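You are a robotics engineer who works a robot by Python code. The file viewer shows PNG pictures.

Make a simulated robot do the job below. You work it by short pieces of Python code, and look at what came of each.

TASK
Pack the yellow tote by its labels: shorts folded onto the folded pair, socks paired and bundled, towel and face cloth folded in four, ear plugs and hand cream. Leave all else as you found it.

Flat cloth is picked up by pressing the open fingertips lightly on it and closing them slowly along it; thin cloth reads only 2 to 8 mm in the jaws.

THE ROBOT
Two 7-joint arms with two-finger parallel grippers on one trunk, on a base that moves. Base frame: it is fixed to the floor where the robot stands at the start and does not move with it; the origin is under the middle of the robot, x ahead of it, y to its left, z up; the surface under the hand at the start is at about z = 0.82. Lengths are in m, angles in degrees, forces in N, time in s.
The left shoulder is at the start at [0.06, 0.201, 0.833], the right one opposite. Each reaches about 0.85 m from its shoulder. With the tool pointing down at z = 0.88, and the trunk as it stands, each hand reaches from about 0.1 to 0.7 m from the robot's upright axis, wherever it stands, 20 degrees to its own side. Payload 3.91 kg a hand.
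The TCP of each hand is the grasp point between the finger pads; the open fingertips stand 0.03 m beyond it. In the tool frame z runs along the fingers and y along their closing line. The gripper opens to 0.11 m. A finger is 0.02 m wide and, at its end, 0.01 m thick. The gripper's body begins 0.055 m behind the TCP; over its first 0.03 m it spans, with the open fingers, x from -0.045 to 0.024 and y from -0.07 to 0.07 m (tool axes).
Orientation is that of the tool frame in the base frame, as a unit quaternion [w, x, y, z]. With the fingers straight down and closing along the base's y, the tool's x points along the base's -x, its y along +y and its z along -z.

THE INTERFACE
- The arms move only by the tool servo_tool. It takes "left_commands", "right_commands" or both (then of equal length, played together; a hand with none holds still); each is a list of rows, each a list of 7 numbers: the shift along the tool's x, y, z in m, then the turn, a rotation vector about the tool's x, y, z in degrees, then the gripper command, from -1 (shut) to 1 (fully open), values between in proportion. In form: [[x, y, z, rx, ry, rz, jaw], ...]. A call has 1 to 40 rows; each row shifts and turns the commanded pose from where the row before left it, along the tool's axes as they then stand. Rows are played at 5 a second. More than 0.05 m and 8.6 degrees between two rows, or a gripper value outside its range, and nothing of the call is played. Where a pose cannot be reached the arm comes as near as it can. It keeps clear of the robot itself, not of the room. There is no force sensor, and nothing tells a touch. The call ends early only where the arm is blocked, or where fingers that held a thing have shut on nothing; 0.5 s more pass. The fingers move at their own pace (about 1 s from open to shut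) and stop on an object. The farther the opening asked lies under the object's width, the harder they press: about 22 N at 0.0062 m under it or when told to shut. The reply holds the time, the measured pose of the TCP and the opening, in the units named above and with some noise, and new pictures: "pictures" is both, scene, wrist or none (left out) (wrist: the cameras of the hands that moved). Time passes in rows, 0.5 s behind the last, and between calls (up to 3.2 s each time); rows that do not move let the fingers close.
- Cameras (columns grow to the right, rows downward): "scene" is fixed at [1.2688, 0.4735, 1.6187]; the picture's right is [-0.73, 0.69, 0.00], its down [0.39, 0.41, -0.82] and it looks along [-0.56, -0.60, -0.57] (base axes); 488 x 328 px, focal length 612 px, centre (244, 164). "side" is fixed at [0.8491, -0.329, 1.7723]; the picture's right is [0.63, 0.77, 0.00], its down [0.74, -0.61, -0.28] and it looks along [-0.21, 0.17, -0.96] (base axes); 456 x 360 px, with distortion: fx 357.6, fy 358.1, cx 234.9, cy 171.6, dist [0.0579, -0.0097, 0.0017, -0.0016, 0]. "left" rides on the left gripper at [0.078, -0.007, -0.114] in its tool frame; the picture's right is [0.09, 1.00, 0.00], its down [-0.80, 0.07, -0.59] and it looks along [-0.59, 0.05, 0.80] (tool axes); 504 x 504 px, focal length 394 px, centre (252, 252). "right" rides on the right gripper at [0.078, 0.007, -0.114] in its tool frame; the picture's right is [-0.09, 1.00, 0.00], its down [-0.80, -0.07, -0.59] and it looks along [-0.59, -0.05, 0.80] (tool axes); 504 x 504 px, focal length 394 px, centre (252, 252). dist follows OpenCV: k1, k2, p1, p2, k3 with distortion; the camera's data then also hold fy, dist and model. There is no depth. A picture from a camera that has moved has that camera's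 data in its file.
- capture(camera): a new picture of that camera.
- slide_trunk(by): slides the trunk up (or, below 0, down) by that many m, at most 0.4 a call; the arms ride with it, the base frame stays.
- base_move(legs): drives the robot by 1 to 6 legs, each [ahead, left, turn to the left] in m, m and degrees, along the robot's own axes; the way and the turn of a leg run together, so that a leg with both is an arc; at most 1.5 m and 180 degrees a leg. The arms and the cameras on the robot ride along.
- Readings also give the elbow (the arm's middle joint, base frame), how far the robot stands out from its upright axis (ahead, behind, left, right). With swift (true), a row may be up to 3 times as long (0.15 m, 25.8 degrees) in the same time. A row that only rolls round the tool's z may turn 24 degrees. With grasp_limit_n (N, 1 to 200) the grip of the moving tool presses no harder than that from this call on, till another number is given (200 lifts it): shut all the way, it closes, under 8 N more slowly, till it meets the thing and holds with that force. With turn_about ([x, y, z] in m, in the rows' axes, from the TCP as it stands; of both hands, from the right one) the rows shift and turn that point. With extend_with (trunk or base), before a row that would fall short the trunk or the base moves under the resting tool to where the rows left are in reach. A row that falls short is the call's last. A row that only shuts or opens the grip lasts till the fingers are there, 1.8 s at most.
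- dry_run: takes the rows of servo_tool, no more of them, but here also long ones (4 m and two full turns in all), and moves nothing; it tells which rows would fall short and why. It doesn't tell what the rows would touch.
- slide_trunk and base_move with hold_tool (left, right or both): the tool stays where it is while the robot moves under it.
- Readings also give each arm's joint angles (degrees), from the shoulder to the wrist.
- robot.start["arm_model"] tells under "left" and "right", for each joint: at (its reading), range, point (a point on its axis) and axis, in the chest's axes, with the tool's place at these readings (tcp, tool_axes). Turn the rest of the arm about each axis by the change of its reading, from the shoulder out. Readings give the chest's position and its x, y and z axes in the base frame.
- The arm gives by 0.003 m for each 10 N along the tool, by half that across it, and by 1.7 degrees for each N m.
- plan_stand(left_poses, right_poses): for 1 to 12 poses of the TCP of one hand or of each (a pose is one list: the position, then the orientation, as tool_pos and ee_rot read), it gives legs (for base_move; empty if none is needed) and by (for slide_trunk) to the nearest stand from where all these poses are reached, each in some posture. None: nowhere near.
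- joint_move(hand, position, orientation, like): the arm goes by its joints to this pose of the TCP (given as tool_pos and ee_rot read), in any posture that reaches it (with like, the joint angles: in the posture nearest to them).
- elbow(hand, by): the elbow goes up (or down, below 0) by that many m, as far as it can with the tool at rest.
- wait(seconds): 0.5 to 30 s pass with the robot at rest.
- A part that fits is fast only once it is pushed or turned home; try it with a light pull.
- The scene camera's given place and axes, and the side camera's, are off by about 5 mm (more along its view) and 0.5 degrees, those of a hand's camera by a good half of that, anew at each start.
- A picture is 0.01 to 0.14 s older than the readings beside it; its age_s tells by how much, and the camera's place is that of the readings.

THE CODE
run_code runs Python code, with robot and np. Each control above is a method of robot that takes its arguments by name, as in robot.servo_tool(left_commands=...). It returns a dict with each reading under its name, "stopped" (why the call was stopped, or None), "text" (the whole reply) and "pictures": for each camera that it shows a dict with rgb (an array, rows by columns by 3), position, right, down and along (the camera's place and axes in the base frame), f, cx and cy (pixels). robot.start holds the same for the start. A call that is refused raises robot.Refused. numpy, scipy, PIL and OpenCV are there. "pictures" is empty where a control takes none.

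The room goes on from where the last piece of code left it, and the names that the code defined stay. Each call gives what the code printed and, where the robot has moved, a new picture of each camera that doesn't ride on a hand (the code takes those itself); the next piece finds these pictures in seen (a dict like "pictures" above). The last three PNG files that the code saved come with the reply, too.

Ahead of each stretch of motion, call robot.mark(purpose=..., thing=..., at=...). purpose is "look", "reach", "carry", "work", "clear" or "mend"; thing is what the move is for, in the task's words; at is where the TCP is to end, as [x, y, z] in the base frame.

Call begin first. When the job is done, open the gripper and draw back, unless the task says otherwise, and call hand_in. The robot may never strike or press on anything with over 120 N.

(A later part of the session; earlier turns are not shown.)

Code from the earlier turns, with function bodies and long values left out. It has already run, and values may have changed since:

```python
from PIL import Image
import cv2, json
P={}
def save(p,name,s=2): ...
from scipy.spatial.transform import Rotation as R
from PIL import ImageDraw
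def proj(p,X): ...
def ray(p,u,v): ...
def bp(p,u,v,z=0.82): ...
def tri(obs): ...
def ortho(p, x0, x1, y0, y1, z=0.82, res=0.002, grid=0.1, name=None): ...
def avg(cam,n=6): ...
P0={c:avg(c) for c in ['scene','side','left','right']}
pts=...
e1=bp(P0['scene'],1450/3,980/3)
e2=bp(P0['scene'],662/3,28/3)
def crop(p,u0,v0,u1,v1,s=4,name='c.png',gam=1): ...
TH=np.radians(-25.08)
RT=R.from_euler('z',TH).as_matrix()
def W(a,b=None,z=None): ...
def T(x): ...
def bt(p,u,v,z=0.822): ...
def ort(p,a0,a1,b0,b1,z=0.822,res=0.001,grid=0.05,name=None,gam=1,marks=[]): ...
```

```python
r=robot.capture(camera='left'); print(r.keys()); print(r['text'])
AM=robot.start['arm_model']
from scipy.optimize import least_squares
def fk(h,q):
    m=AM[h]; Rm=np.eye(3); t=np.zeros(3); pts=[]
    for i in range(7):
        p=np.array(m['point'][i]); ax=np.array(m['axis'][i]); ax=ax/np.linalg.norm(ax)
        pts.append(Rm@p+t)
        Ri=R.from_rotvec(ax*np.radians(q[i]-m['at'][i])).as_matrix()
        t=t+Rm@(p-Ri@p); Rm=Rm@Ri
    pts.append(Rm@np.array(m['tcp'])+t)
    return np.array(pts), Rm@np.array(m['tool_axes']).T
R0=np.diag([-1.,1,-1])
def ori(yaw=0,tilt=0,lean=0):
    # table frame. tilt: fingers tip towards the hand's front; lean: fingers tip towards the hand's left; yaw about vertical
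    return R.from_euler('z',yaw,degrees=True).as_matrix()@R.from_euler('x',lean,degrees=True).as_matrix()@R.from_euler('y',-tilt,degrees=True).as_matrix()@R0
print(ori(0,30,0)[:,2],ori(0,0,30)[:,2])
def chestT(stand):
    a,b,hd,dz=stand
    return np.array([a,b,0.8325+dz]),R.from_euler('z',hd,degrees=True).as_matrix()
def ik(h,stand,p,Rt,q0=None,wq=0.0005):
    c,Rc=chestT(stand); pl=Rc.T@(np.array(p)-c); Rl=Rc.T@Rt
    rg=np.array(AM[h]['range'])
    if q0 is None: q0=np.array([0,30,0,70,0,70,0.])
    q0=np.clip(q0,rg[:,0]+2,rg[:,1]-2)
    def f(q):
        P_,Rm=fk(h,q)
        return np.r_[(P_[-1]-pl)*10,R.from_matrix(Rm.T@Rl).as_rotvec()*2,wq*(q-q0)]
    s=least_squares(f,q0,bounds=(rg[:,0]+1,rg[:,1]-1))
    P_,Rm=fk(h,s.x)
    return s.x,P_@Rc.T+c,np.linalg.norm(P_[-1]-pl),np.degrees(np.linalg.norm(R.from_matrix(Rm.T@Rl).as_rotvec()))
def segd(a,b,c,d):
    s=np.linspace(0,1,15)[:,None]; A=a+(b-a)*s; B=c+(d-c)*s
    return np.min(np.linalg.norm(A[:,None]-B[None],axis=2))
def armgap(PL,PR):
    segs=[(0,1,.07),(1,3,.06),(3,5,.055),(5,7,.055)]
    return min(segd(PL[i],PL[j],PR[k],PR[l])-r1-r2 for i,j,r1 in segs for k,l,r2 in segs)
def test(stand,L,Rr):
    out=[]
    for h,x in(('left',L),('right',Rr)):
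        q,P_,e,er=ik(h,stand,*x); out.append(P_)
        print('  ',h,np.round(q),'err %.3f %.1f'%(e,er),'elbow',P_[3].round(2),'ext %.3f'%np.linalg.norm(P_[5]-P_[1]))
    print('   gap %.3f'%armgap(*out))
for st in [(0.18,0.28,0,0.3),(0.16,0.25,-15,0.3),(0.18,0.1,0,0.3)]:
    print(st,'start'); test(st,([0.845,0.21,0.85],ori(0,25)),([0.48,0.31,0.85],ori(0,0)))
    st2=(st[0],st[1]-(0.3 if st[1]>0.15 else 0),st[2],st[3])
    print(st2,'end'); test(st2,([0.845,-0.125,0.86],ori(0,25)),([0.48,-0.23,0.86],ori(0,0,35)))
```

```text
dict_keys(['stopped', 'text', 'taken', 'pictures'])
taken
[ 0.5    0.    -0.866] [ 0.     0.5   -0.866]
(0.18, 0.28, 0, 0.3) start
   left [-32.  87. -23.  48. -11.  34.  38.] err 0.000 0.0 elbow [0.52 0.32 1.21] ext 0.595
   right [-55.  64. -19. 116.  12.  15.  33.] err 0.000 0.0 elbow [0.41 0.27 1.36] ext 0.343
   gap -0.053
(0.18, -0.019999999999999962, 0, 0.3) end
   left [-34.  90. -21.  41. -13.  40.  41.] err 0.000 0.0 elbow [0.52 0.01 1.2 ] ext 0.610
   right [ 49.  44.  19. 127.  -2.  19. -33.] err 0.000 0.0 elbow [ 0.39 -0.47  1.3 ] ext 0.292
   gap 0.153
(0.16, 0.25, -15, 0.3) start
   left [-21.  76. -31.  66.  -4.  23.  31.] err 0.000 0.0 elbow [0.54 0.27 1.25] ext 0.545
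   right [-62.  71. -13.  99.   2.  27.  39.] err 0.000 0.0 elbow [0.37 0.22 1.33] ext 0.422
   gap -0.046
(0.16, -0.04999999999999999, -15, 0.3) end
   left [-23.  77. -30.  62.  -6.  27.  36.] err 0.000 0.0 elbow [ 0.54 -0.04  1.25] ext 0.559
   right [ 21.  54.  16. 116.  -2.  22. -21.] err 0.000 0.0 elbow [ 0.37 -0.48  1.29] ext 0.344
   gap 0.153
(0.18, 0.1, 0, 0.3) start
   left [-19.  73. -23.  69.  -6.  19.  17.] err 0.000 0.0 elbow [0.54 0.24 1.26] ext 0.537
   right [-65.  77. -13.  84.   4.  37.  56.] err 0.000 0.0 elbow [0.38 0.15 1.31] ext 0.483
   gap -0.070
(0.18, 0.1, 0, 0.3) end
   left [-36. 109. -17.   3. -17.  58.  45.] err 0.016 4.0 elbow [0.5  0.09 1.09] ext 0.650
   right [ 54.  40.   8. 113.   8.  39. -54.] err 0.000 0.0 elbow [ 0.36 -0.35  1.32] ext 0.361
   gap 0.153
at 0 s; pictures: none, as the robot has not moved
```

```python
def swivels(h,stand,p,Rt,n=9):
    # family of solutions by elbow swivel about shoulder-wrist line (0 = elbow up, + = outward)
    c,Rc=chestT(stand); pl=Rc.T@(np.array(p)-c); Rl=Rc.T@Rt
    rg=np.array(AM[h]['range']); q,P_,e,er=ik(h,stand,p,Rt); out=[]
    if e>0.003: return out
    for sw in np.linspace(0,80,n):
        def f(q):
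            P_,Rm=fk(h,q)
            return np.r_[(P_[-1]-pl)*10,R.from_matrix(Rm.T@Rl).as_rotvec()*2,0.01*(swiv(h,P_)-sw)]
        s=least_squares(f,q,bounds=(rg[:,0]+1,rg[:,1]-1)); q=s.x
        if s.cost<1e-4: out.append((sw,q.copy(),fk(h,q)[0]@Rc.T+c))
    return out
def swiv(h,P_):
    u=P_[5]-P_[1]; u/=np.linalg.norm(u); up=np.array([0,0,1.])-u*u[2]; up/=np.linalg.norm(up)
    o=np.cross(up,u)*(1 if h=='left' else -1); e=P_[3]-P_[1]
    return np.degrees(np.arctan2(e@o,e@up))
def test2(stand,L,Rr,sw=(0,30,60)):
    A=swivels('left',stand,*L); B=swivels('right',stand,*Rr)
    if not A or not B: print('  unreachable',len(A),len(B)); return
    print('  ext',[round(np.linalg.norm(X[0][2][5]-X[0][2][1]),3) for X in(A,B)],[(int(a[0]),round(armgap(a[2],b[2]),3)) for a in A for b in B if a[0]==b[0] and a[0] in sw], np.round(A[3][1]),np.round(B[3][1]))
for st in [(0.18,0.32,0,0.3),(0.17,0.38,-20,0.3),(0.16,0.42,-30,0.3),(0.16,0.48,-30,0.3),(0.16,0.5,-40,0.3),(0.16,0.42,-30,0.15)]:
    print(st,'start'); test2(st,([0.845,0.21,0.85],ori(0,30)),([0.48,0.31,0.85],ori(0,0)))
    for d in(0.3,0.4):
        st2=(st[0],st[1]-d,st[2],st[3])
        print(st2,'end'); test2(st2,([0.845,-0.125,0.86],ori(0,30)),([0.48,-0.23,0.86],ori(0,0,35)))
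```

```text
(0.18, 0.32, 0, 0.3) start
  ext [np.float64(0.602), np.float64(0.317)] [(0, np.float64(-0.038)), (30, np.float64(0.028)), (60, np.float64(0.051))] [-23.  89.  11.  44. -66.  43.  65.] [-20.  60.  13. 122. -75.  30. 103.]
(0.18, 0.020000000000000018, 0, 0.3) end
  ext [np.float64(0.619), np.float64(0.312)] [(0, np.float64(0.153)), (30, np.float64(0.153)), (60, np.float64(0.153))] [-27.  93.  12.  36. -62.  47.  61.] [ 56.  42.  20. 123.  -4.  26. -35.]
(0.18, -0.08000000000000002, 0, 0.3) end
  ext [np.float64(0.569), np.float64(0.272)] [(0, np.float64(0.153)), (30, np.float64(0.153)), (60, np.float64(0.153))] [-16.  81.  11.  58. -72.  38.  69.] [ 34.  47.  13. 131.  24.  10. -48.]
(0.17, 0.38, -20, 0.3) start
  ext [np.float64(0.572), np.float64(0.361)] [(0, np.float64(0.003)), (30, np.float64(0.08)), (60, np.float64(0.094))] [ -8.  79.  10.  57. -74.  43.  80.] [-25.  64.  14. 113. -64.  33.  76.]
(0.17, 0.08000000000000002, -20, 0.3) end
  ext [np.float64(0.592), np.float64(0.404)] [(0, np.float64(0.153)), (30, np.float64(0.153)), (60, np.float64(0.153))] [-11.  83.  10.  49. -69.  46.  76.] [ 28.  52.  13. 103.  -2.  41. -35.]
(0.17, -0.020000000000000018, -20, 0.3) end
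  ext [np.float64(0.534), np.float64(0.36)] [(0, np.float64(0.153)), (30, np.float64(0.153)), (60, np.float64(0.153))] [ -2.  71.  10.  70. -81.  38.  85.] [ 15.  54.  11. 113.   6.  27. -31.]
(0.16, 0.42, -30, 0.3) start
  ext [np.float64(0.568), np.float64(0.389)] [(0, np.float64(0.02)), (30, np.float64(0.092)), (60, np.float64(0.103))] [ -1.  76.  10.  58. -75.  43.  83.] [-27.  66.  14. 107. -58.  35.  60.]
(0.16, 0.12, -30, 0.3) end
  ext [np.float64(0.589), np.float64(0.466)] [(0, np.float64(0.153)), (30, np.float64(0.153)), (60, np.float64(0.153))] [ -4.  79.  10.  50. -70.  47.  79.] [ 17.  59.  11.  88.  -2.  52. -35.]
(0.16, 0.019999999999999962, -30, 0.3) end
  ext [np.float64(0.528), np.float64(0.418)] [(0, np.float64(0.153)), (30, np.float64(0.153)), (60, np.float64(0.153))] [  6.  68.  10.  71. -83.  40.  89.] [  7.  59.  10. 100.   3.  38. -30.]
(0.16, 0.48, -30, 0.3) start
  ext [np.float64(0.608), np.float64(0.379)] [(0, np.float64(0.028)), (30, np.float64(0.073)), (60, np.float64(0.087))] [ -6.  85.  10.  42. -68.  49.  76.] [-19.  63.  13. 109. -60.  34.  54.]
(0.16, 0.18, -30, 0.3) end
  ext [np.float64(0.631), np.float64(0.503)] [(0, np.float64(0.153)), (30, np.float64(0.153)), (60, np.float64(0.153))] [-10.  90.  10.  28. -62.  54.  69.] [ 22.  61.  12.  79.  -4.  60. -38.]
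(0.16, 0.07999999999999996, -30, 0.3) end
  ext [np.float64(0.563), np.float64(0.445)] [(0, np.float64(0.153)), (30, np.float64(0.153)), (60, np.float64(0.153))] [ -0.  74.  10.  60. -75.  44.  83.] [ 14.  59.  11.  94.  -1.  46. -33.]
(0.16, 0.5, -40, 0.3) start
  ext [np.float64(0.586), np.float64(0.412)] [(0, np.float64(0.042)), (30, np.float64(0.093)), (60, np.float64(0.107))] [  3.  77.  10.  52. -72.  47.  83.] [-24.  67.  14. 102. -54.  37.  42.]
(0.16, 0.2, -40, 0.3) end
  ext [np.float64(0.609), np.float64(0.549)] [(0, np.float64(0.153)), (30, np.float64(0.153)), (60, np.float64(0.153))] [ -0.  82.  10.  41. -67.  51.  78.] [ 10.  69.  10.  65.  -4.  69. -39.]
(0.16, 0.09999999999999998, -40, 0.3) end
  ext [np.float64(0.541), np.float64(0.49)] [(0, np.float64(0.153)), (30, np.float64(0.153)), (60, np.float64(0.153))] [  9.  68.  10.  68. -80.  43.  90.] [  4.  66.  10.  82.  -1.  54. -33.]
(0.16, 0.42, -30, 0.15) start
  ext [np.float64(0.56), np.float64(0.388)] [(0, np.float64(0.017)), (30, np.float64(0.064)), (60, np.float64(0.094))] [ -5.  60.  12.  61. -64.  54.  72.] [-28.  46.  22. 107. -38.  53.  46.]
(0.16, 0.12, -30, 0.15) end
  ext [np.float64(0.584), np.float64(0.457)] [(0, np.float64(0.153)), (30, np.float64(0.153)), (60, np.float64(0.153))] [ -8.  65.  12.  52. -61.  58.  69.] [ 14.  41.  15.  91.   1.  67. -28.]
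(0.16, 0.019999999999999962, -30, 0.15) end
  ext [np.float64(0.522), np.float64(0.407)] [(0, np.float64(0.153)), (30, np.float64(0.153)), (60, np.float64(0.153))] [  1.  52.  13.  73. -66.  49.  73.] [  4.  39.  16. 103.   4.  55. -20.]
at 0 s; pictures: none, as the robot has not moved
```

```python
S=dict(robot.start); C={}; JAW={'left':1.0,'right':1.0}
def q2R(q): return R.from_quat([q[1],q[2],q[3],q[0]]).as_matrix()
def R2q(M):
    x,y,z,w=R.from_matrix(M).as_quat(); return [float(w),float(x),float(y),float(z)]
def meas(h,s=None):
    s=s or S; return T(s[h+'_tool_pos']),RT.T@q2R(s[h+'_ee_rot'])
def sync(hs=('left','right')):
    for h in hs: C[h]=meas(h)
def standnow():
    x,y,hd=S['robot x, y, heading']; t=T([x,y,0]); return (t[0],t[1],hd-np.degrees(TH),S['chest position'][2]-0.8325)
def angs(M):
    z=M[:,2]; y=M[:,1]
    return 'z=%s y=%s'%(np.round(z,2),np.round(y,2))
def upd(r,show=True):
    global S
    S={**S,**{k:v for k,v in r.items() if k not in('pictures',)}}
    if r.get('stopped'): print('STOPPED:',r['stopped'])
    if show: rep()
    return r
def rep():
    for h in('left','right'):
        p,M=meas(h); e=(p-C[h][0])*1000 if h in C else 0
        print(h[0].upper(),p,angs(M),'err mm',np.round(e,1),'grip %.4f'%S[h+'_grip_width'],'q',np.round(S[h+'_joint angles']).astype(int))
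    print('stand',np.round(standnow(),3),'t',S['clock'])
def mark(purpose,thing,at): robot.mark(purpose=purpose,thing=thing,at=[float(x) for x in W(at)])
def trunk(by,hold=None):
    r=robot.slide_trunk(by=by,**({'hold_tool':hold} if hold else {})); upd(r,False)
    sync([h for h in('left','right') if hold not in(h,'both')]); rep(); return r
def legto(a,b,hd):
    a0,b0,h0,_=standnow(); th=np.radians(hd-h0)
    d=R.from_euler('z',-np.radians(h0)-th/2).apply([a-a0,b-b0,0])/np.sinc(th/2/np.pi)
    return [float(d[0]),float(d[1]),float(hd-h0)]
def drive(a,b,hd,hold=None):
    leg=legto(a,b,hd); print('leg',np.round(leg,3))
    r=robot.base_move(legs=[leg],**({'hold_tool':hold} if hold else {})); upd(r,False)
    sync([h for h in('left','right') if hold not in(h,'both')]); rep(); return r
sync()
mark('reach','shorts',[0.845,0.21,0.85])
r=trunk(0.30); print(r['text'])
P1={c:avg(c,3) for c in ['scene','side','left','right']}
save(P1['left'],'l.png');save(P1['right'],'r.png');crop(P1['scene'],300,0,488,328,3,'c2.png',0.6)
```

```text
L [0.3839 0.2272 1.3652] z=[-0.  0. -1.] y=[-0.42  0.91  0.  ] err mm [0. 0. 0.] grip 0.1100 q [-39  32  -2  44 -16 115  32]
R [ 0.5174 -0.2072  1.2908] z=[-0.  0. -1.] y=[-0.42  0.91  0.  ] err mm [0. 0. 0.] grip 0.1100 q [  2   4 -11  72 -19  99 -17]
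stand [ 0.    -0.002 25.18   0.3  ] t 4.0
clock: 4.0
left_tool_pos: [0.444, 0.043, 1.3652]
left_ee_rot: [-0.001, 0.0, 1.0, 0.001]
left_grip_width: 0.11
left_joint angles: [-39.0, 32.4, -2.2, 44.2, -16.3, 114.9, 31.6]
left_elbow: [0.201, 0.192, 1.44]
right_tool_pos: [0.3808, -0.407, 1.2908]
right_ee_rot: [-0.001, 0.0, 1.0, 0.001]
right_grip_width: 0.11
right_joint angles: [2.1, 4.0, -10.7, 72.1, -19.0, 98.9, -16.6]
right_elbow: [0.084, -0.318, 1.449]
trunk travel left (down, up): [-0.577, 0.013]
robot x, y, heading: [-0.0008, -0.0019, 0.1]
stands out: [0.5, 0.29, 0.3, 0.48]
chest position: [0.0018, -0.001, 1.1322]
chest axes: [[1.0, 0.0, -0.0016], [0.0, 1.0, 0.0009], [0.0016, -0.0009, 1.0]]
at 4 s; pictures: scene, side, l.png, r.png, c2.png
```

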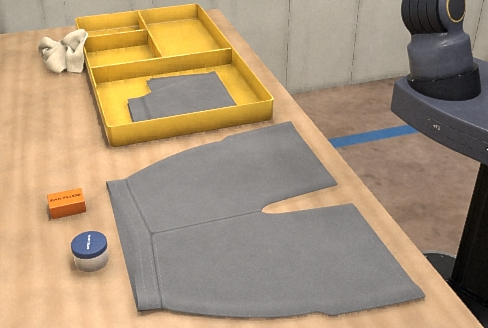

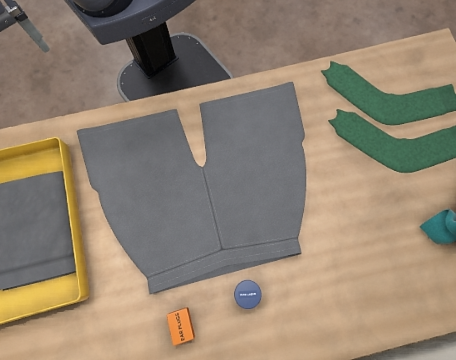

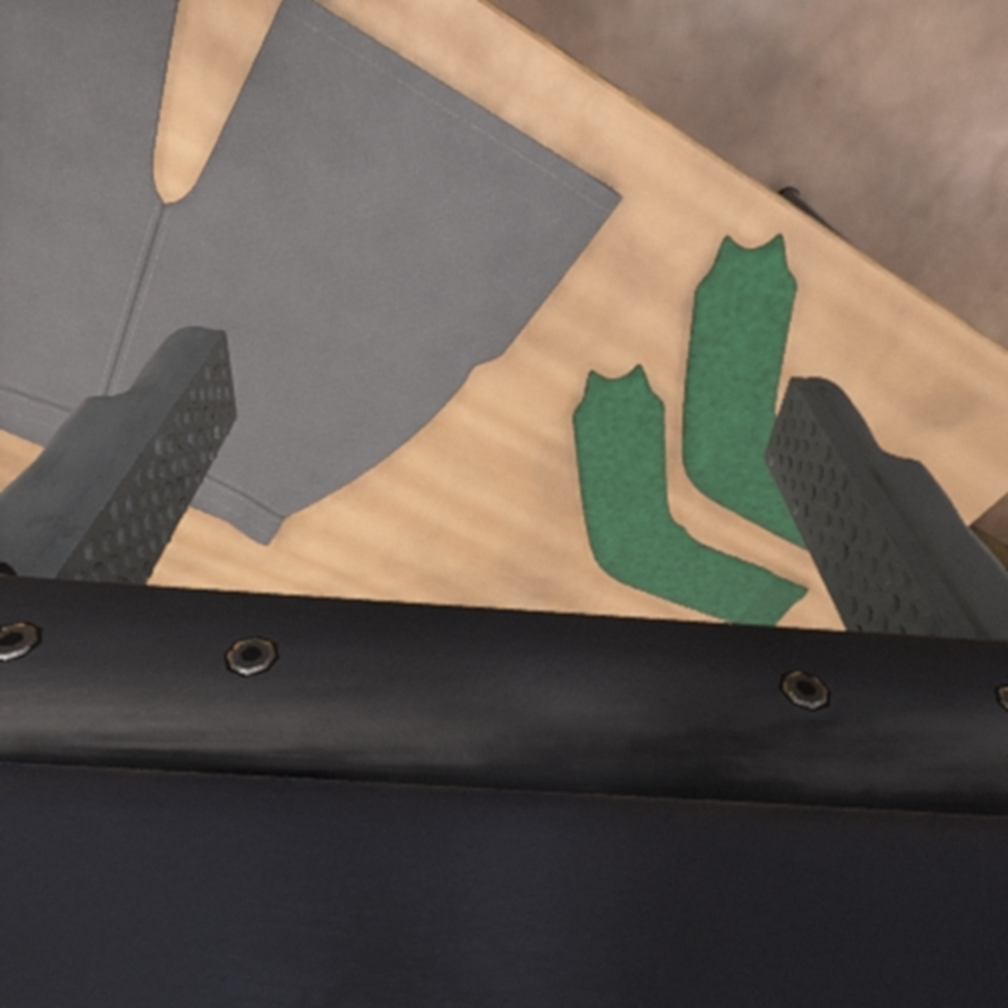

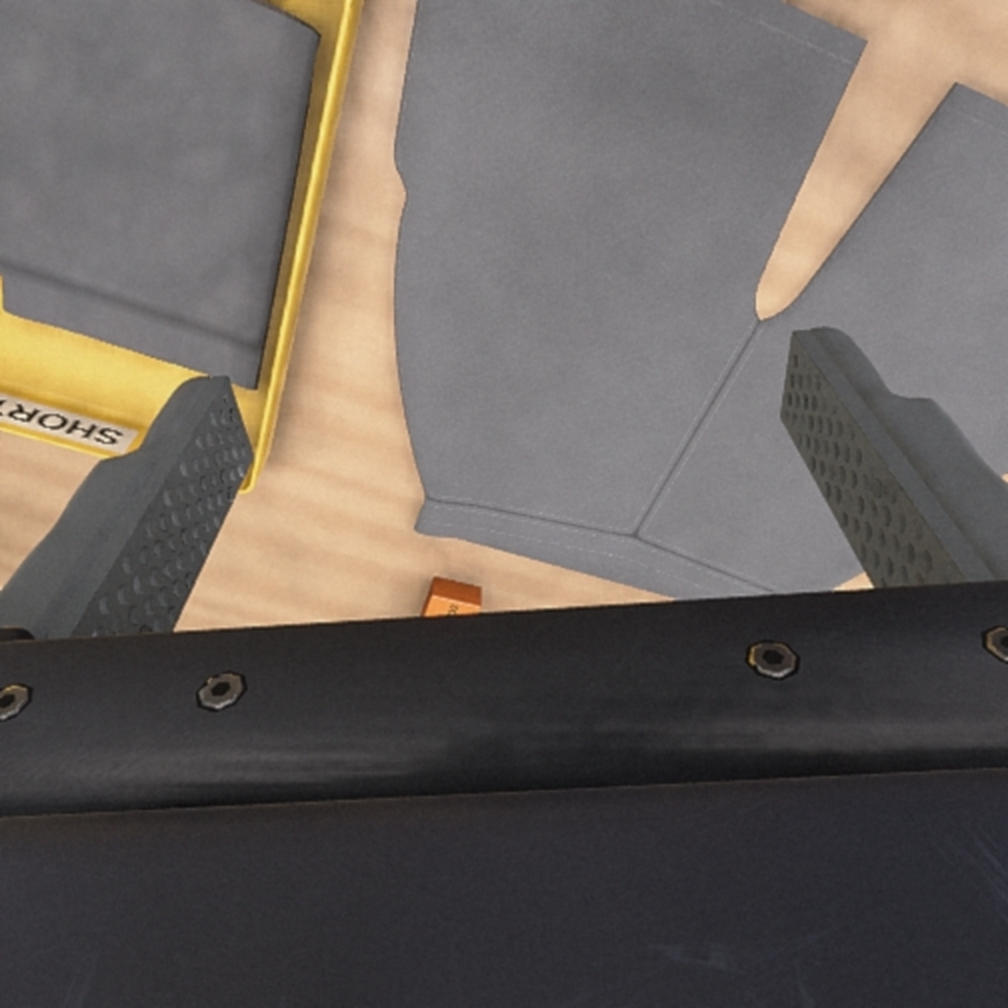

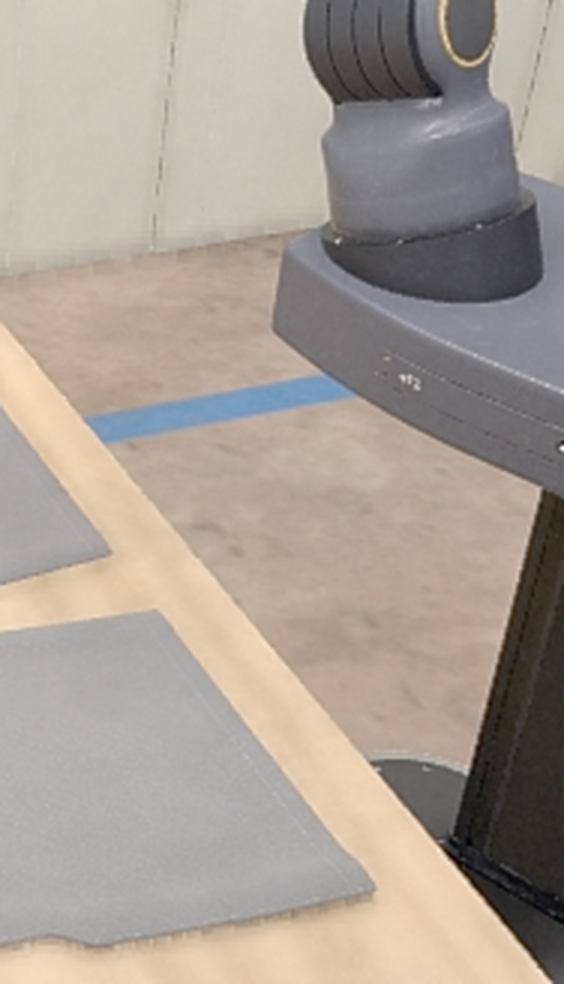

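```python
print('crotch',tri([(P1['left'],171/2,203/2),(P1['right'],765/2,319/2)]))
print('crotch',tri([(P1['left'],171/2,203/2),(P1['right'],765/2,319/2),(P0['side'],606/3,501/3),(P0['scene'],785/3,632/3)]))
print('hemL_out',tri([(P1['left'],623/2,198/2),(P0['left'],694/2,366/2)]))
print('waistL',tri([(P1['left'],267/2,546/2),(P0['side'],903/3,762/3),(P0['scene'],414/3,933/3)]))
print('waistR',tri([(P1['right'],415/2,529/2),(P0['side'],449/3,881/3),(P0['scene'],320/3,545/3)]))
print('pair near-left', T(tri([(P1['right'],320/2,36/2),(P0['right'],143/2,150/2)])[0]))
print('pair far-left', [bt(P1['right'],258/2,389/2,z) for z in(0.825,0.835)])
r=drive(0.175,0.40,-25)
P2={c:avg(c,3) for c in ['scene','side','left','right']}
save(P2['left'],'l.png');save(P2['right'],'r.png')
```

```text
crotch (array([ 0.5718, -0.2157,  0.8183]), [array([ 0.1, -0.8]), array([-0.2,  0.8])])
crotch (array([ 0.5697, -0.2166,  0.8226]), [array([-1.6, -1.4]), array([0.1, 0.7]), array([ 0.6, -0.3]), array([-0.2,  0.4])])
hemL_out (array([0.5368, 0.1489, 0.8166]), [array([-0.2,  0.1]), array([ 0.4, -0.2])])
waistL (array([ 0.9159, -0.1641,  0.8328]), [array([ 0.6, -0.9]), array([ 0.5, -0.1]), array([-1.2, -1. ])])
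waistR (array([ 0.7479, -0.5197,  0.8259]), [array([ 0.5, -0.4]), array([-0.2,  0. ]), array([-0.4, -0.2])])
pair near-left [ 0.5355 -0.3199  0.8401]
pair far-left [array([ 0.8029, -0.3169,  0.825 ]), array([ 0.7967, -0.3154,  0.835 ])]
leg [  0.181   0.415 -50.18 ]
L [0.5972 0.2492 1.3658] z=[ 0.  0. -1.] y=[0.43 0.9  0.  ] err mm [0. 0. 0.] grip 0.1100 q [-39  32  -2  44 -16 115  32]
R [ 0.3458 -0.129   1.2914] z=[-0.  0. -1.] y=[0.43 0.9  0.  ] err mm [0. 0. 0.] grip 0.1100 q [  2   4 -11  72 -19  99 -17]
stand [  0.18    0.405 -25.12    0.3  ] t 7.1
at 7 s; pictures: scene, side, l.png, r.png
```

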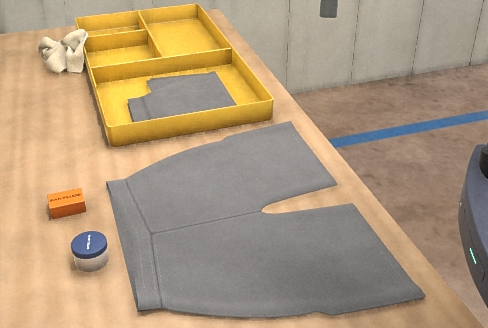

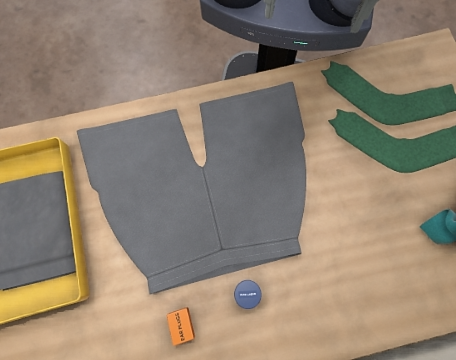

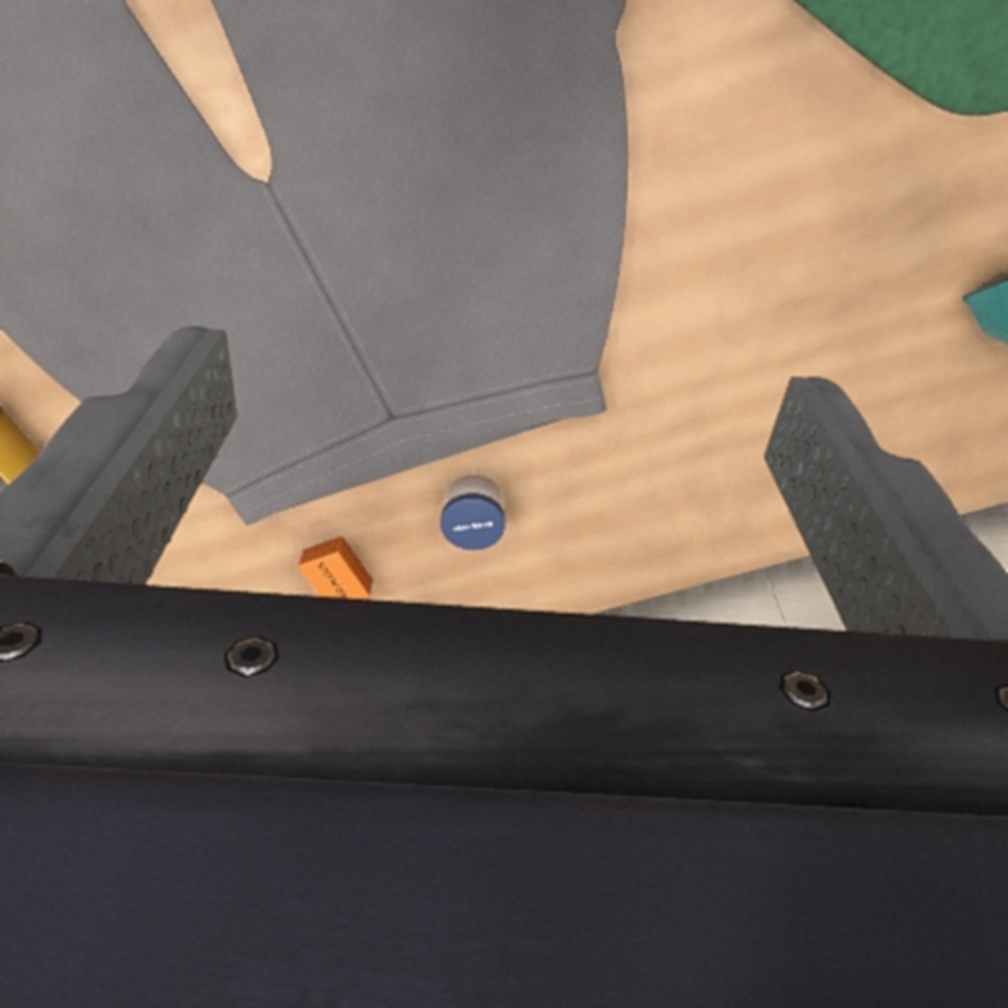

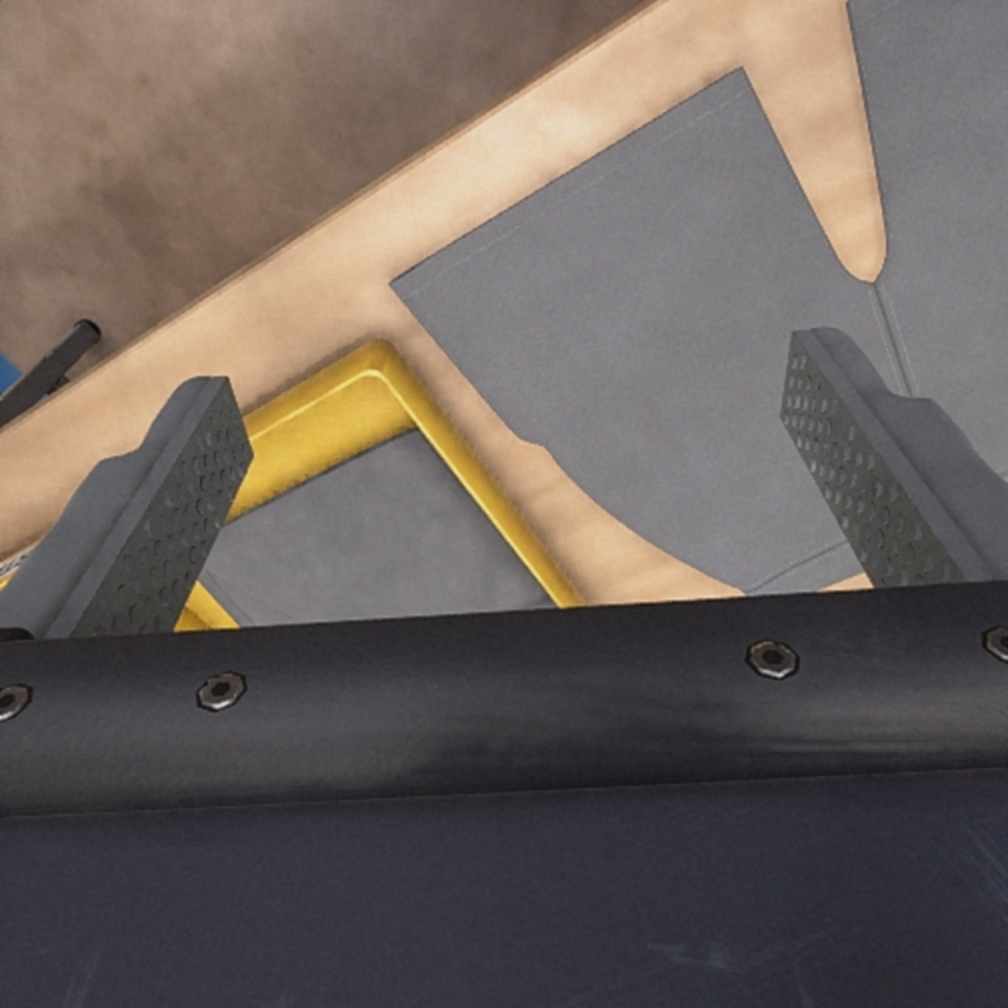

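```python
from scipy.interpolate import PchipInterpolator
from scipy.spatial.transform import Slerp
ZT=0.820
def jw(w): return float(np.clip(w/0.055-1,-1,1))
def tip2tcp(tip,M):
    # tip: middle between the fingertips' ends (lowest edge height = tip z)
    p=np.array(tip,float)-M[:,2]*0.03
    p[2]+=0.01*abs(M[2,0]); return p
def tipof(h,cmd=False):
    p,M=C[h] if cmd else meas(h); t=p+M[:,2]*0.03; t[2]-=0.01*abs(M[2,0]); return t
def K(tip,M,w=None): return (tip2tcp(tip,M),M,w)
def dense(h,keys,n=None,v=0.035,wv=7.0,ease=True,ts=None):
    # keys: list of (tcp,M,width or None); returns list of (p,M,jaw)
    ks=[(C[h][0],C[h][1],JAW[h])]
    for p,M,w in keys: ks.append((np.array(p,float),M,ks[-1][2] if w is None else jw(w)))
    d=[max(np.linalg.norm(b[0]-a[0])/v,np.degrees(R.from_matrix(a[1].T@b[1]).magnitude())/wv,0.3) for a,b in zip(ks,ks[1:])]
    t=np.r_[0,np.cumsum(d)]; need=t[-1]
    t=t/t[-1] if ts is None else np.r_[0,ts]
    if n is None: n=int(np.ceil(need*(1.2 if ease else 1)))
    s=np.arange(1,n+1)/n
    if ease:
        e=0.17; vm=1/(1-e)
        s=np.where(s<e,vm*s*s/(2*e),np.where(s>1-e,1-vm*(1-s)**2/(2*e),vm*(s-e/2)))
    s=np.clip(s,0,1)
    Pp=PchipInterpolator(t,np.array([k[0] for k in ks]))(s)
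    Ms=Slerp(t,R.from_matrix(np.array([k[1] for k in ks])))(s).as_matrix()
    J=np.interp(s,t,[k[2] for k in ks])
    return list(zip(Pp,Ms,J))
def torows(h,D,start=None):
    p,M=start or C[h]; rows=[]
    for p2,M2,j in D:
        rows.append([float(x) for x in np.r_[M.T@(p2-p),np.degrees(R.from_matrix(M.T@M2).as_rotvec()),j]]); p,M=p2,M2
    return rows
def okrows(rows,k=1): 
    a=np.array(rows); return np.linalg.norm(a[:,:3],axis=1).max()<0.0495*k and np.linalg.norm(a[:,3:6],axis=1).max()<8.55*k
def plan(left=None,right=None,n=None,**kw):
    ks={h:k for h,k in(('left',left),('right',right)) if k}
    if n is None: n=max(len(dense(h,k,**kw)) for h,k in ks.items())
    while True:
        D={h:dense(h,k,n=n,**kw) for h,k in ks.items()}
        if all(okrows(torows(h,d)) for h,d in D.items()): return D
        n+=1
def dry(D):
    r=robot.dry_run(**{h+'_commands':torows(h,d)[:40] for h,d in D.items()}); print('DRY',len(list(D.values())[0]),'rows:',r['text']); return r
def play(D,show=True,**kw):
    n=len(list(D.values())[0])
    for i in range(0,n,40):
        a={h+'_commands':torows(h,d[i:i+40]) for h,d in D.items()}
        r=robot.servo_tool(**a,**kw)
        for h,d in D.items():
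            x=d[min(i+40,n)-1]; C[h]=(x[0],x[1]); JAW[h]=float(x[2])
        upd(r,False)
        if r.get('stopped'):
            print(r['text']); rep(); sync(list(D)); return r
    if show: rep()
    return r
def go(left=None,right=None,n=None,check=True,show=True,opts={},**kw):
    D=plan(left,right,n,**kw)
    return play(D,show,**opts)
def look(cams=('left','right'),n=3,rot=True,s=2):
    out={c:avg(c,n) for c in cams}
    for c in cams:
        a=out[c]['rgb']
        if c in('left','right'): a=a[:330]
        save(np.ascontiguousarray(a),c+'.png',s if c in('left','right') else 3)
    return out
ML=ori(-110,30); MR=ori(87,0)
tipL=np.array([0.848,0.238,ZT]); tipR=np.array([0.475,0.340,ZT])
st=standnow()
test2(st,K(tipL,ML)[:2],K(tipR,MR)[:2])
test2(st,K([0.815,0.25,ZT],ML)[:2],K([0.51,0.338,ZT],MR)[:2])
for b in(0.15,0.1,0.05,0):
    print(b);test2((st[0],b,st[2],st[3]),K([0.83,-0.16,ZT+0.02],ori(-70,10))[:2],K([0.49,-0.254,ZT+0.02],ori(93,20))[:2])
up=np.array([0,0,1.])
D=plan(left=[K(tipL+[-0.04,0.01,0.2],ori(-90,22),0.07),K(tipL+up*0.03,ML,0.07)],right=[K(tipR+[0,-0.10,0.17],ori(65,0),0.07),K(tipR+up*0.03,MR,0.07)])
dry(D)
a=ort(P2['left'],0.55,1.0,0.0,0.45,z=0.825,res=0.0007,grid=0.05,name='o1.png',marks=[tipL+ML[:,1]*0.04,tipL-ML[:,1]*0.04])
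a=ort(P2['side'],0.38,1.0,0.0,0.45,z=0.825,res=0.0007,grid=0.05,name='o2.png',marks=[tipL+ML[:,1]*0.04,tipL-ML[:,1]*0.04,tipR+MR[:,1]*0.04,tipR-MR[:,1]*0.04])
```

```text
ext [np.float64(0.617), np.float64(0.365)] [(0, np.float64(0.059)), (30, np.float64(0.095)), (60, np.float64(0.106))] [ 11.  80.  10.  37.   0.  62. -94.] [-30.  66.  15. 112. -63.  33. -12.]
  ext [np.float64(0.582), np.float64(0.396)] [(0, np.float64(0.06)), (30, np.float64(0.115)), (60, np.float64(0.129))] [ 12.  73.  10.  53.   0.  53. -95.] [-29.  67.  15. 105. -57.  36. -21.]
0.15
  unreachable 0 9
0.1
  ext [np.float64(0.628), np.float64(0.42)] [(0, np.float64(0.153)), (30, np.float64(0.153)), (60, np.float64(0.153))] [ -7.  85.  10.  30. -27.  62. -26.] [  21.   50.   13.  100.  -21.   42. -111.]
0.05
  ext [np.float64(0.599), np.float64(0.395)] [(0, np.float64(0.153)), (30, np.float64(0.153)), (60, np.float64(0.153))] [ -2.  77.  10.  46. -29.  55. -26.] [  15.   50.   13.  105.  -22.   37. -104.]
0
  ext [np.float64(0.573), np.float64(0.375)] [(0, np.float64(0.153)), (30, np.float64(0.153)), (60, np.float64(0.153))] [  3.  71.  10.  56. -30.  50. -27.] [  9.  51.  12. 110. -23.  32. -96.]
DRY 23 rows: every row is in reach
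at 7 s; pictures: scene, side, o1.png, o2.png
```

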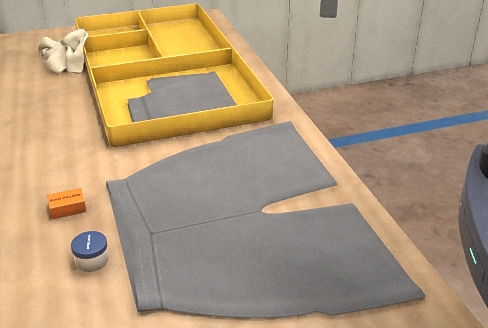

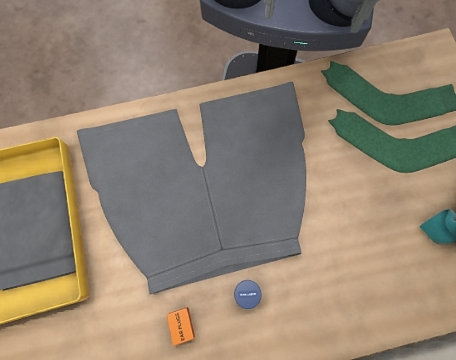

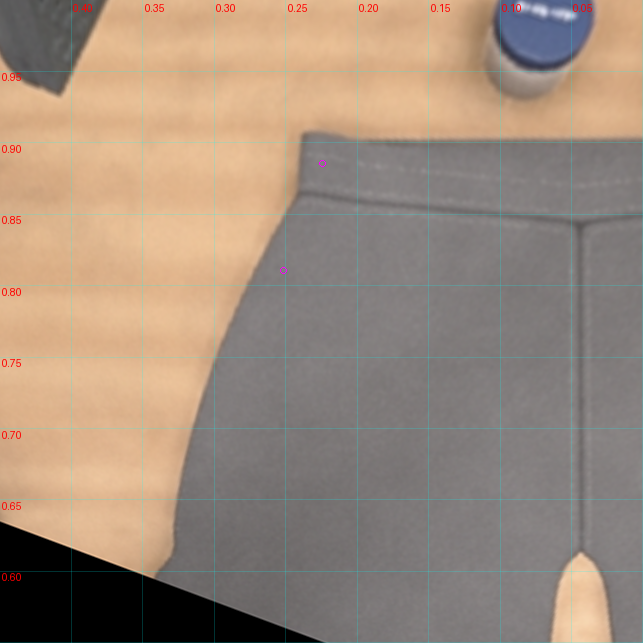

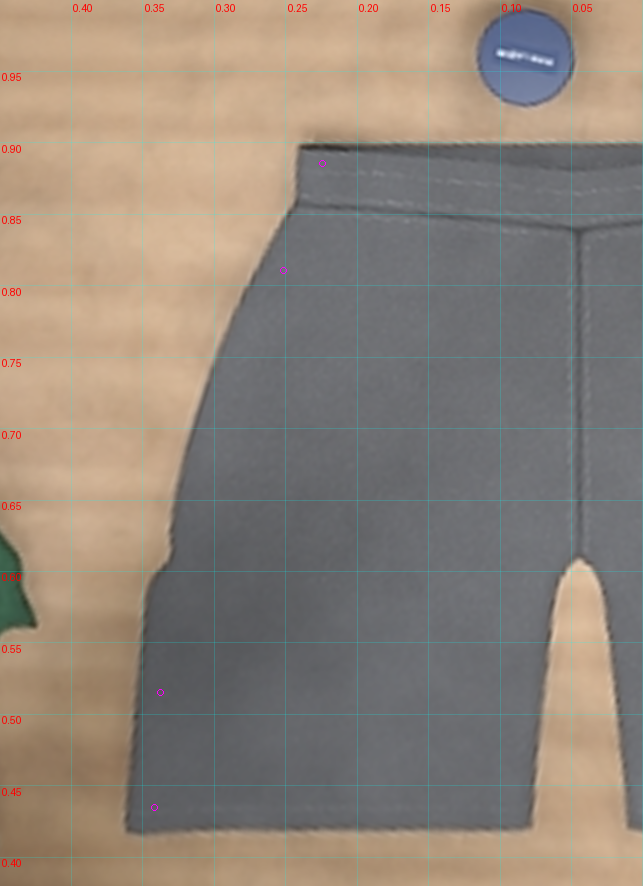

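```python
tipL=np.array([0.846,0.232,ZT]); tipR=np.array([0.479,0.340,ZT])
D=plan(left=[K(tipL+[-0.04,0.01,0.2],ori(-90,22),0.075),K(tipL+up*0.0,ML,0.075)],right=[K(tipR+[0.01,-0.10,0.19],ori(65,0),0.075),K(tipR+up*0.0,MR,0.075)])
r=dry(D); print({k:v for k,v in r.items() if k!='text'})
if 'every row' in r['text']:
    mark('reach','shorts',tip2tcp(tipL,ML))
    go(left=[K(tipL+[-0.04,0.01,0.2],ori(-90,22),0.075),K(tipL+up*0.02,ML,0.075)],right=[K(tipR+[0.01,-0.10,0.19],ori(65,0),0.075),K(tipR+up*0.02,MR,0.075)])
    P3=look()
```

```text
DRY 24 rows: every row is in reach
{'stopped': None, 'every row is in reach': '', 'pictures': {}}
L [0.8508 0.2467 0.8726] z=[-0.17 -0.47 -0.87] y=[ 0.94 -0.34 -0.  ] err mm [-0.3  0.6  1.6] grip 0.0741 q [ 14  77  21  41 -11  62 -89]
R [0.4785 0.3407 0.8699] z=[-0. -0. -1.] y=[-1.    0.05  0.  ] err mm [-0.5  0.7 -0.1] grip 0.0754 q [-38  62   8 112 -48  30 -23]
stand [  0.18    0.404 -25.12    0.3  ] t 12.7
at 13 s; pictures: scene, side, left.png, right.png
```

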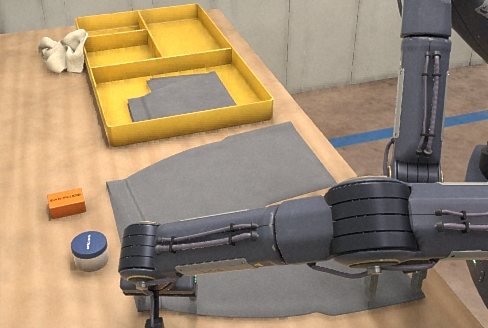

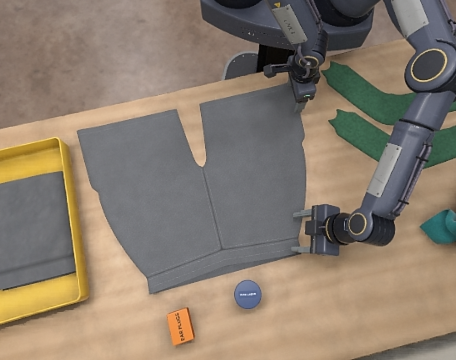

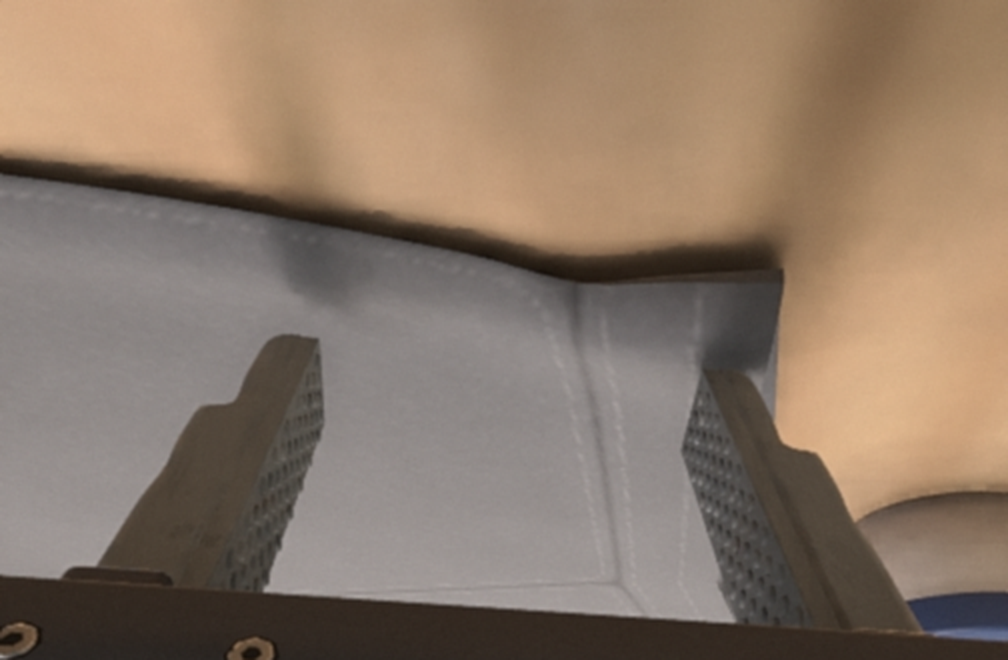

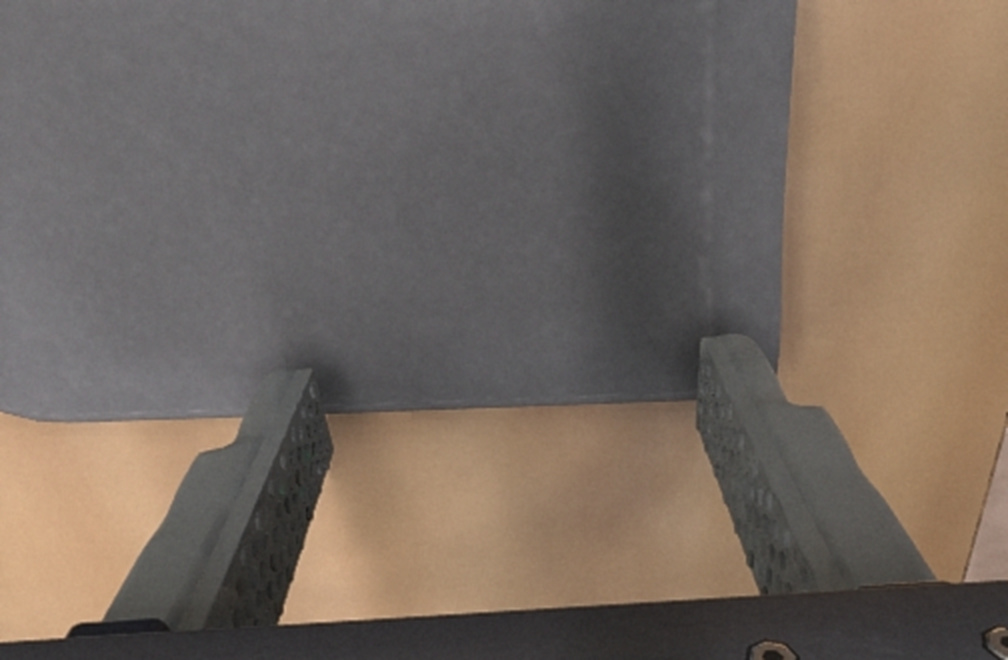

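```python
def settle_err(h):
    return (meas(h)[0]-C[h][0])*1000
go(left=[K(tipL+up*0.005,ML)],right=[K(tipR+up*0.005,MR)],n=4,show=False)
print(0.005,settle_err('left'),settle_err('right'))
zz={'left':0.005,'right':0.005}; done=set()
for i in range(5):
    k={}
    for h,t,M in(('left',tipL,ML),('right',tipR,MR)):
        if settle_err(h)[2]<1.2: zz[h]-=0.002; k[h]=[K(t+up*zz[h],M)]
    if not k: break
    go(n=1,show=False,**k)
    print(zz,settle_err('left'),settle_err('right'))
rep(); P3=look()
```

```text
0.005 [-0.8104  1.2627  1.0192] [-0.62    0.4787 -0.2   ]
{'left': 0.003, 'right': 0.003} [-0.4771  0.3146  0.9192] [-0.7646  0.0798  0.4   ]
{'left': 0.001, 'right': 0.001} [-0.3325  0.7135  2.3192] [-0.8494  0.2609  1.3   ]
L [0.8508 0.2468 0.8543] z=[-0.17 -0.47 -0.86] y=[ 0.94 -0.34  0.  ] err mm [-0.3  0.7  2.3] grip 0.0738 q [ 14  79  20  40 -11  61 -90]
R [0.4782 0.3403 0.8523] z=[-0. -0. -1.] y=[-1.    0.05  0.  ] err mm [-0.8  0.3  1.3] grip 0.0754 q [-39  65   7 111 -50  28 -22]
stand [  0.18    0.404 -25.12    0.3  ] t 15.0
at 15 s; pictures: scene, side, left.png, right.png
```

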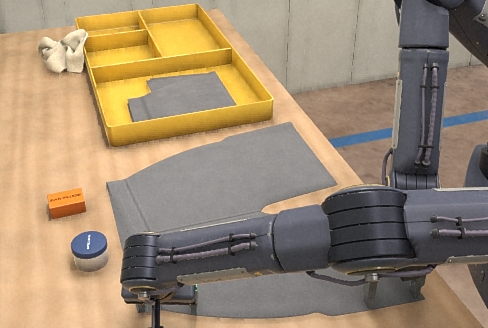

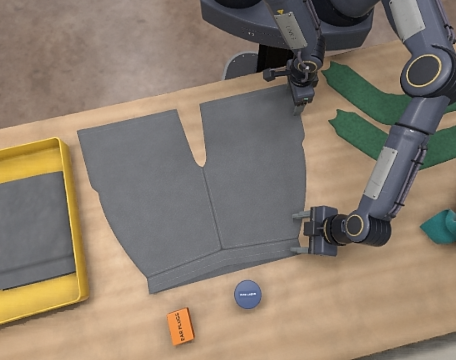

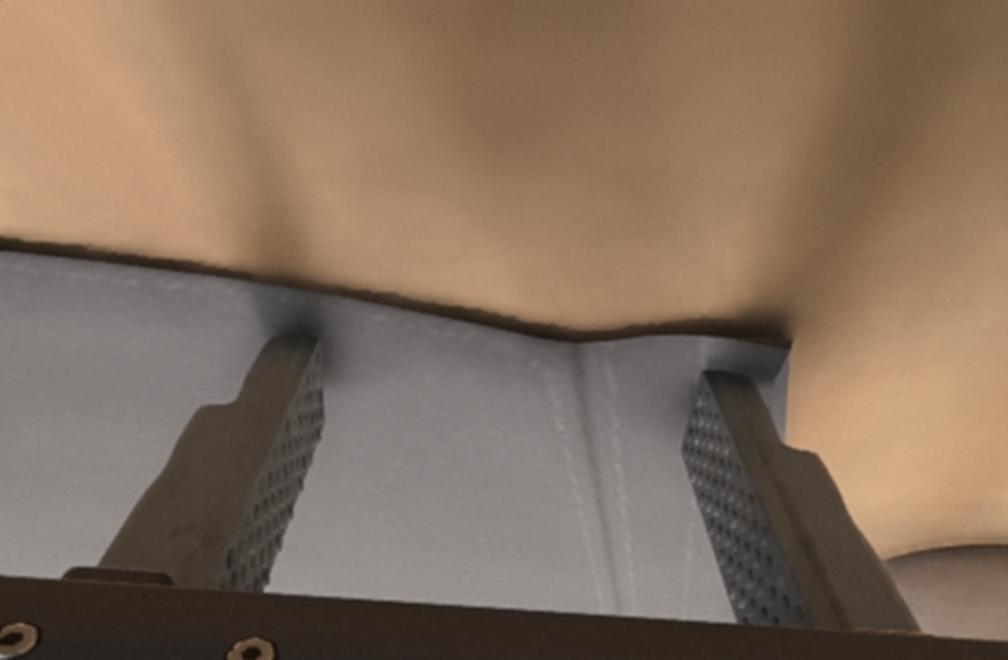

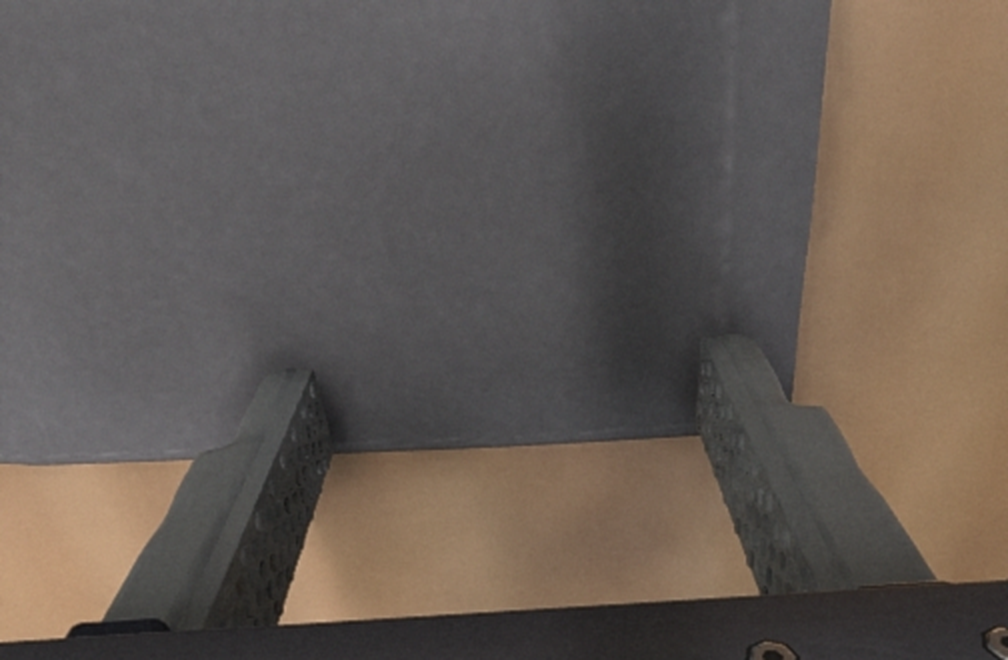

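```python
def pinchD(h,anchor=None,dz=0,n=10,wend=0.014,tail=4):
    # anchor: direction (table) of the finger that stays still; None = symmetric
    p,M=C[h]; w0=(JAW[h]+1)*0.055
    ws=list(np.linspace(w0,wend,n+1)[1:])+[0]*tail
    y=M[:,1]; s=0 if anchor is None else np.sign(y@np.array(anchor,float))
    D=[]; prev=w0
    for w in ws:
        D.append((p+s*y*(w0-max(prev,0.006))/2+np.array([0,0,dz]),M,jw(w))); prev=w
    return D
mark('reach','shorts',C['left'][0])
play({'left':pinchD('left',[-1,0,0],-0.0005),'right':pinchD('right',[1,0,0],-0.0005)})
P3=look()
```

```text
L [0.8175 0.2589 0.854 ] z=[-0.17 -0.48 -0.86] y=[ 0.94 -0.34  0.  ] err mm [-1.2  1.1  2.5] grip 0.0070 q [ 17  73  20  55 -11  52 -89]
R [0.5124 0.3387 0.8524] z=[-0.01 -0.01 -1.  ] y=[-1.    0.05  0.01] err mm [-1.   0.6  1.9] grip 0.0062 q [-35  66   9 104 -48  33 -28]
stand [  0.18    0.404 -25.12    0.3  ] t 18.8
at 19 s; pictures: scene, side, left.png, right.png
```

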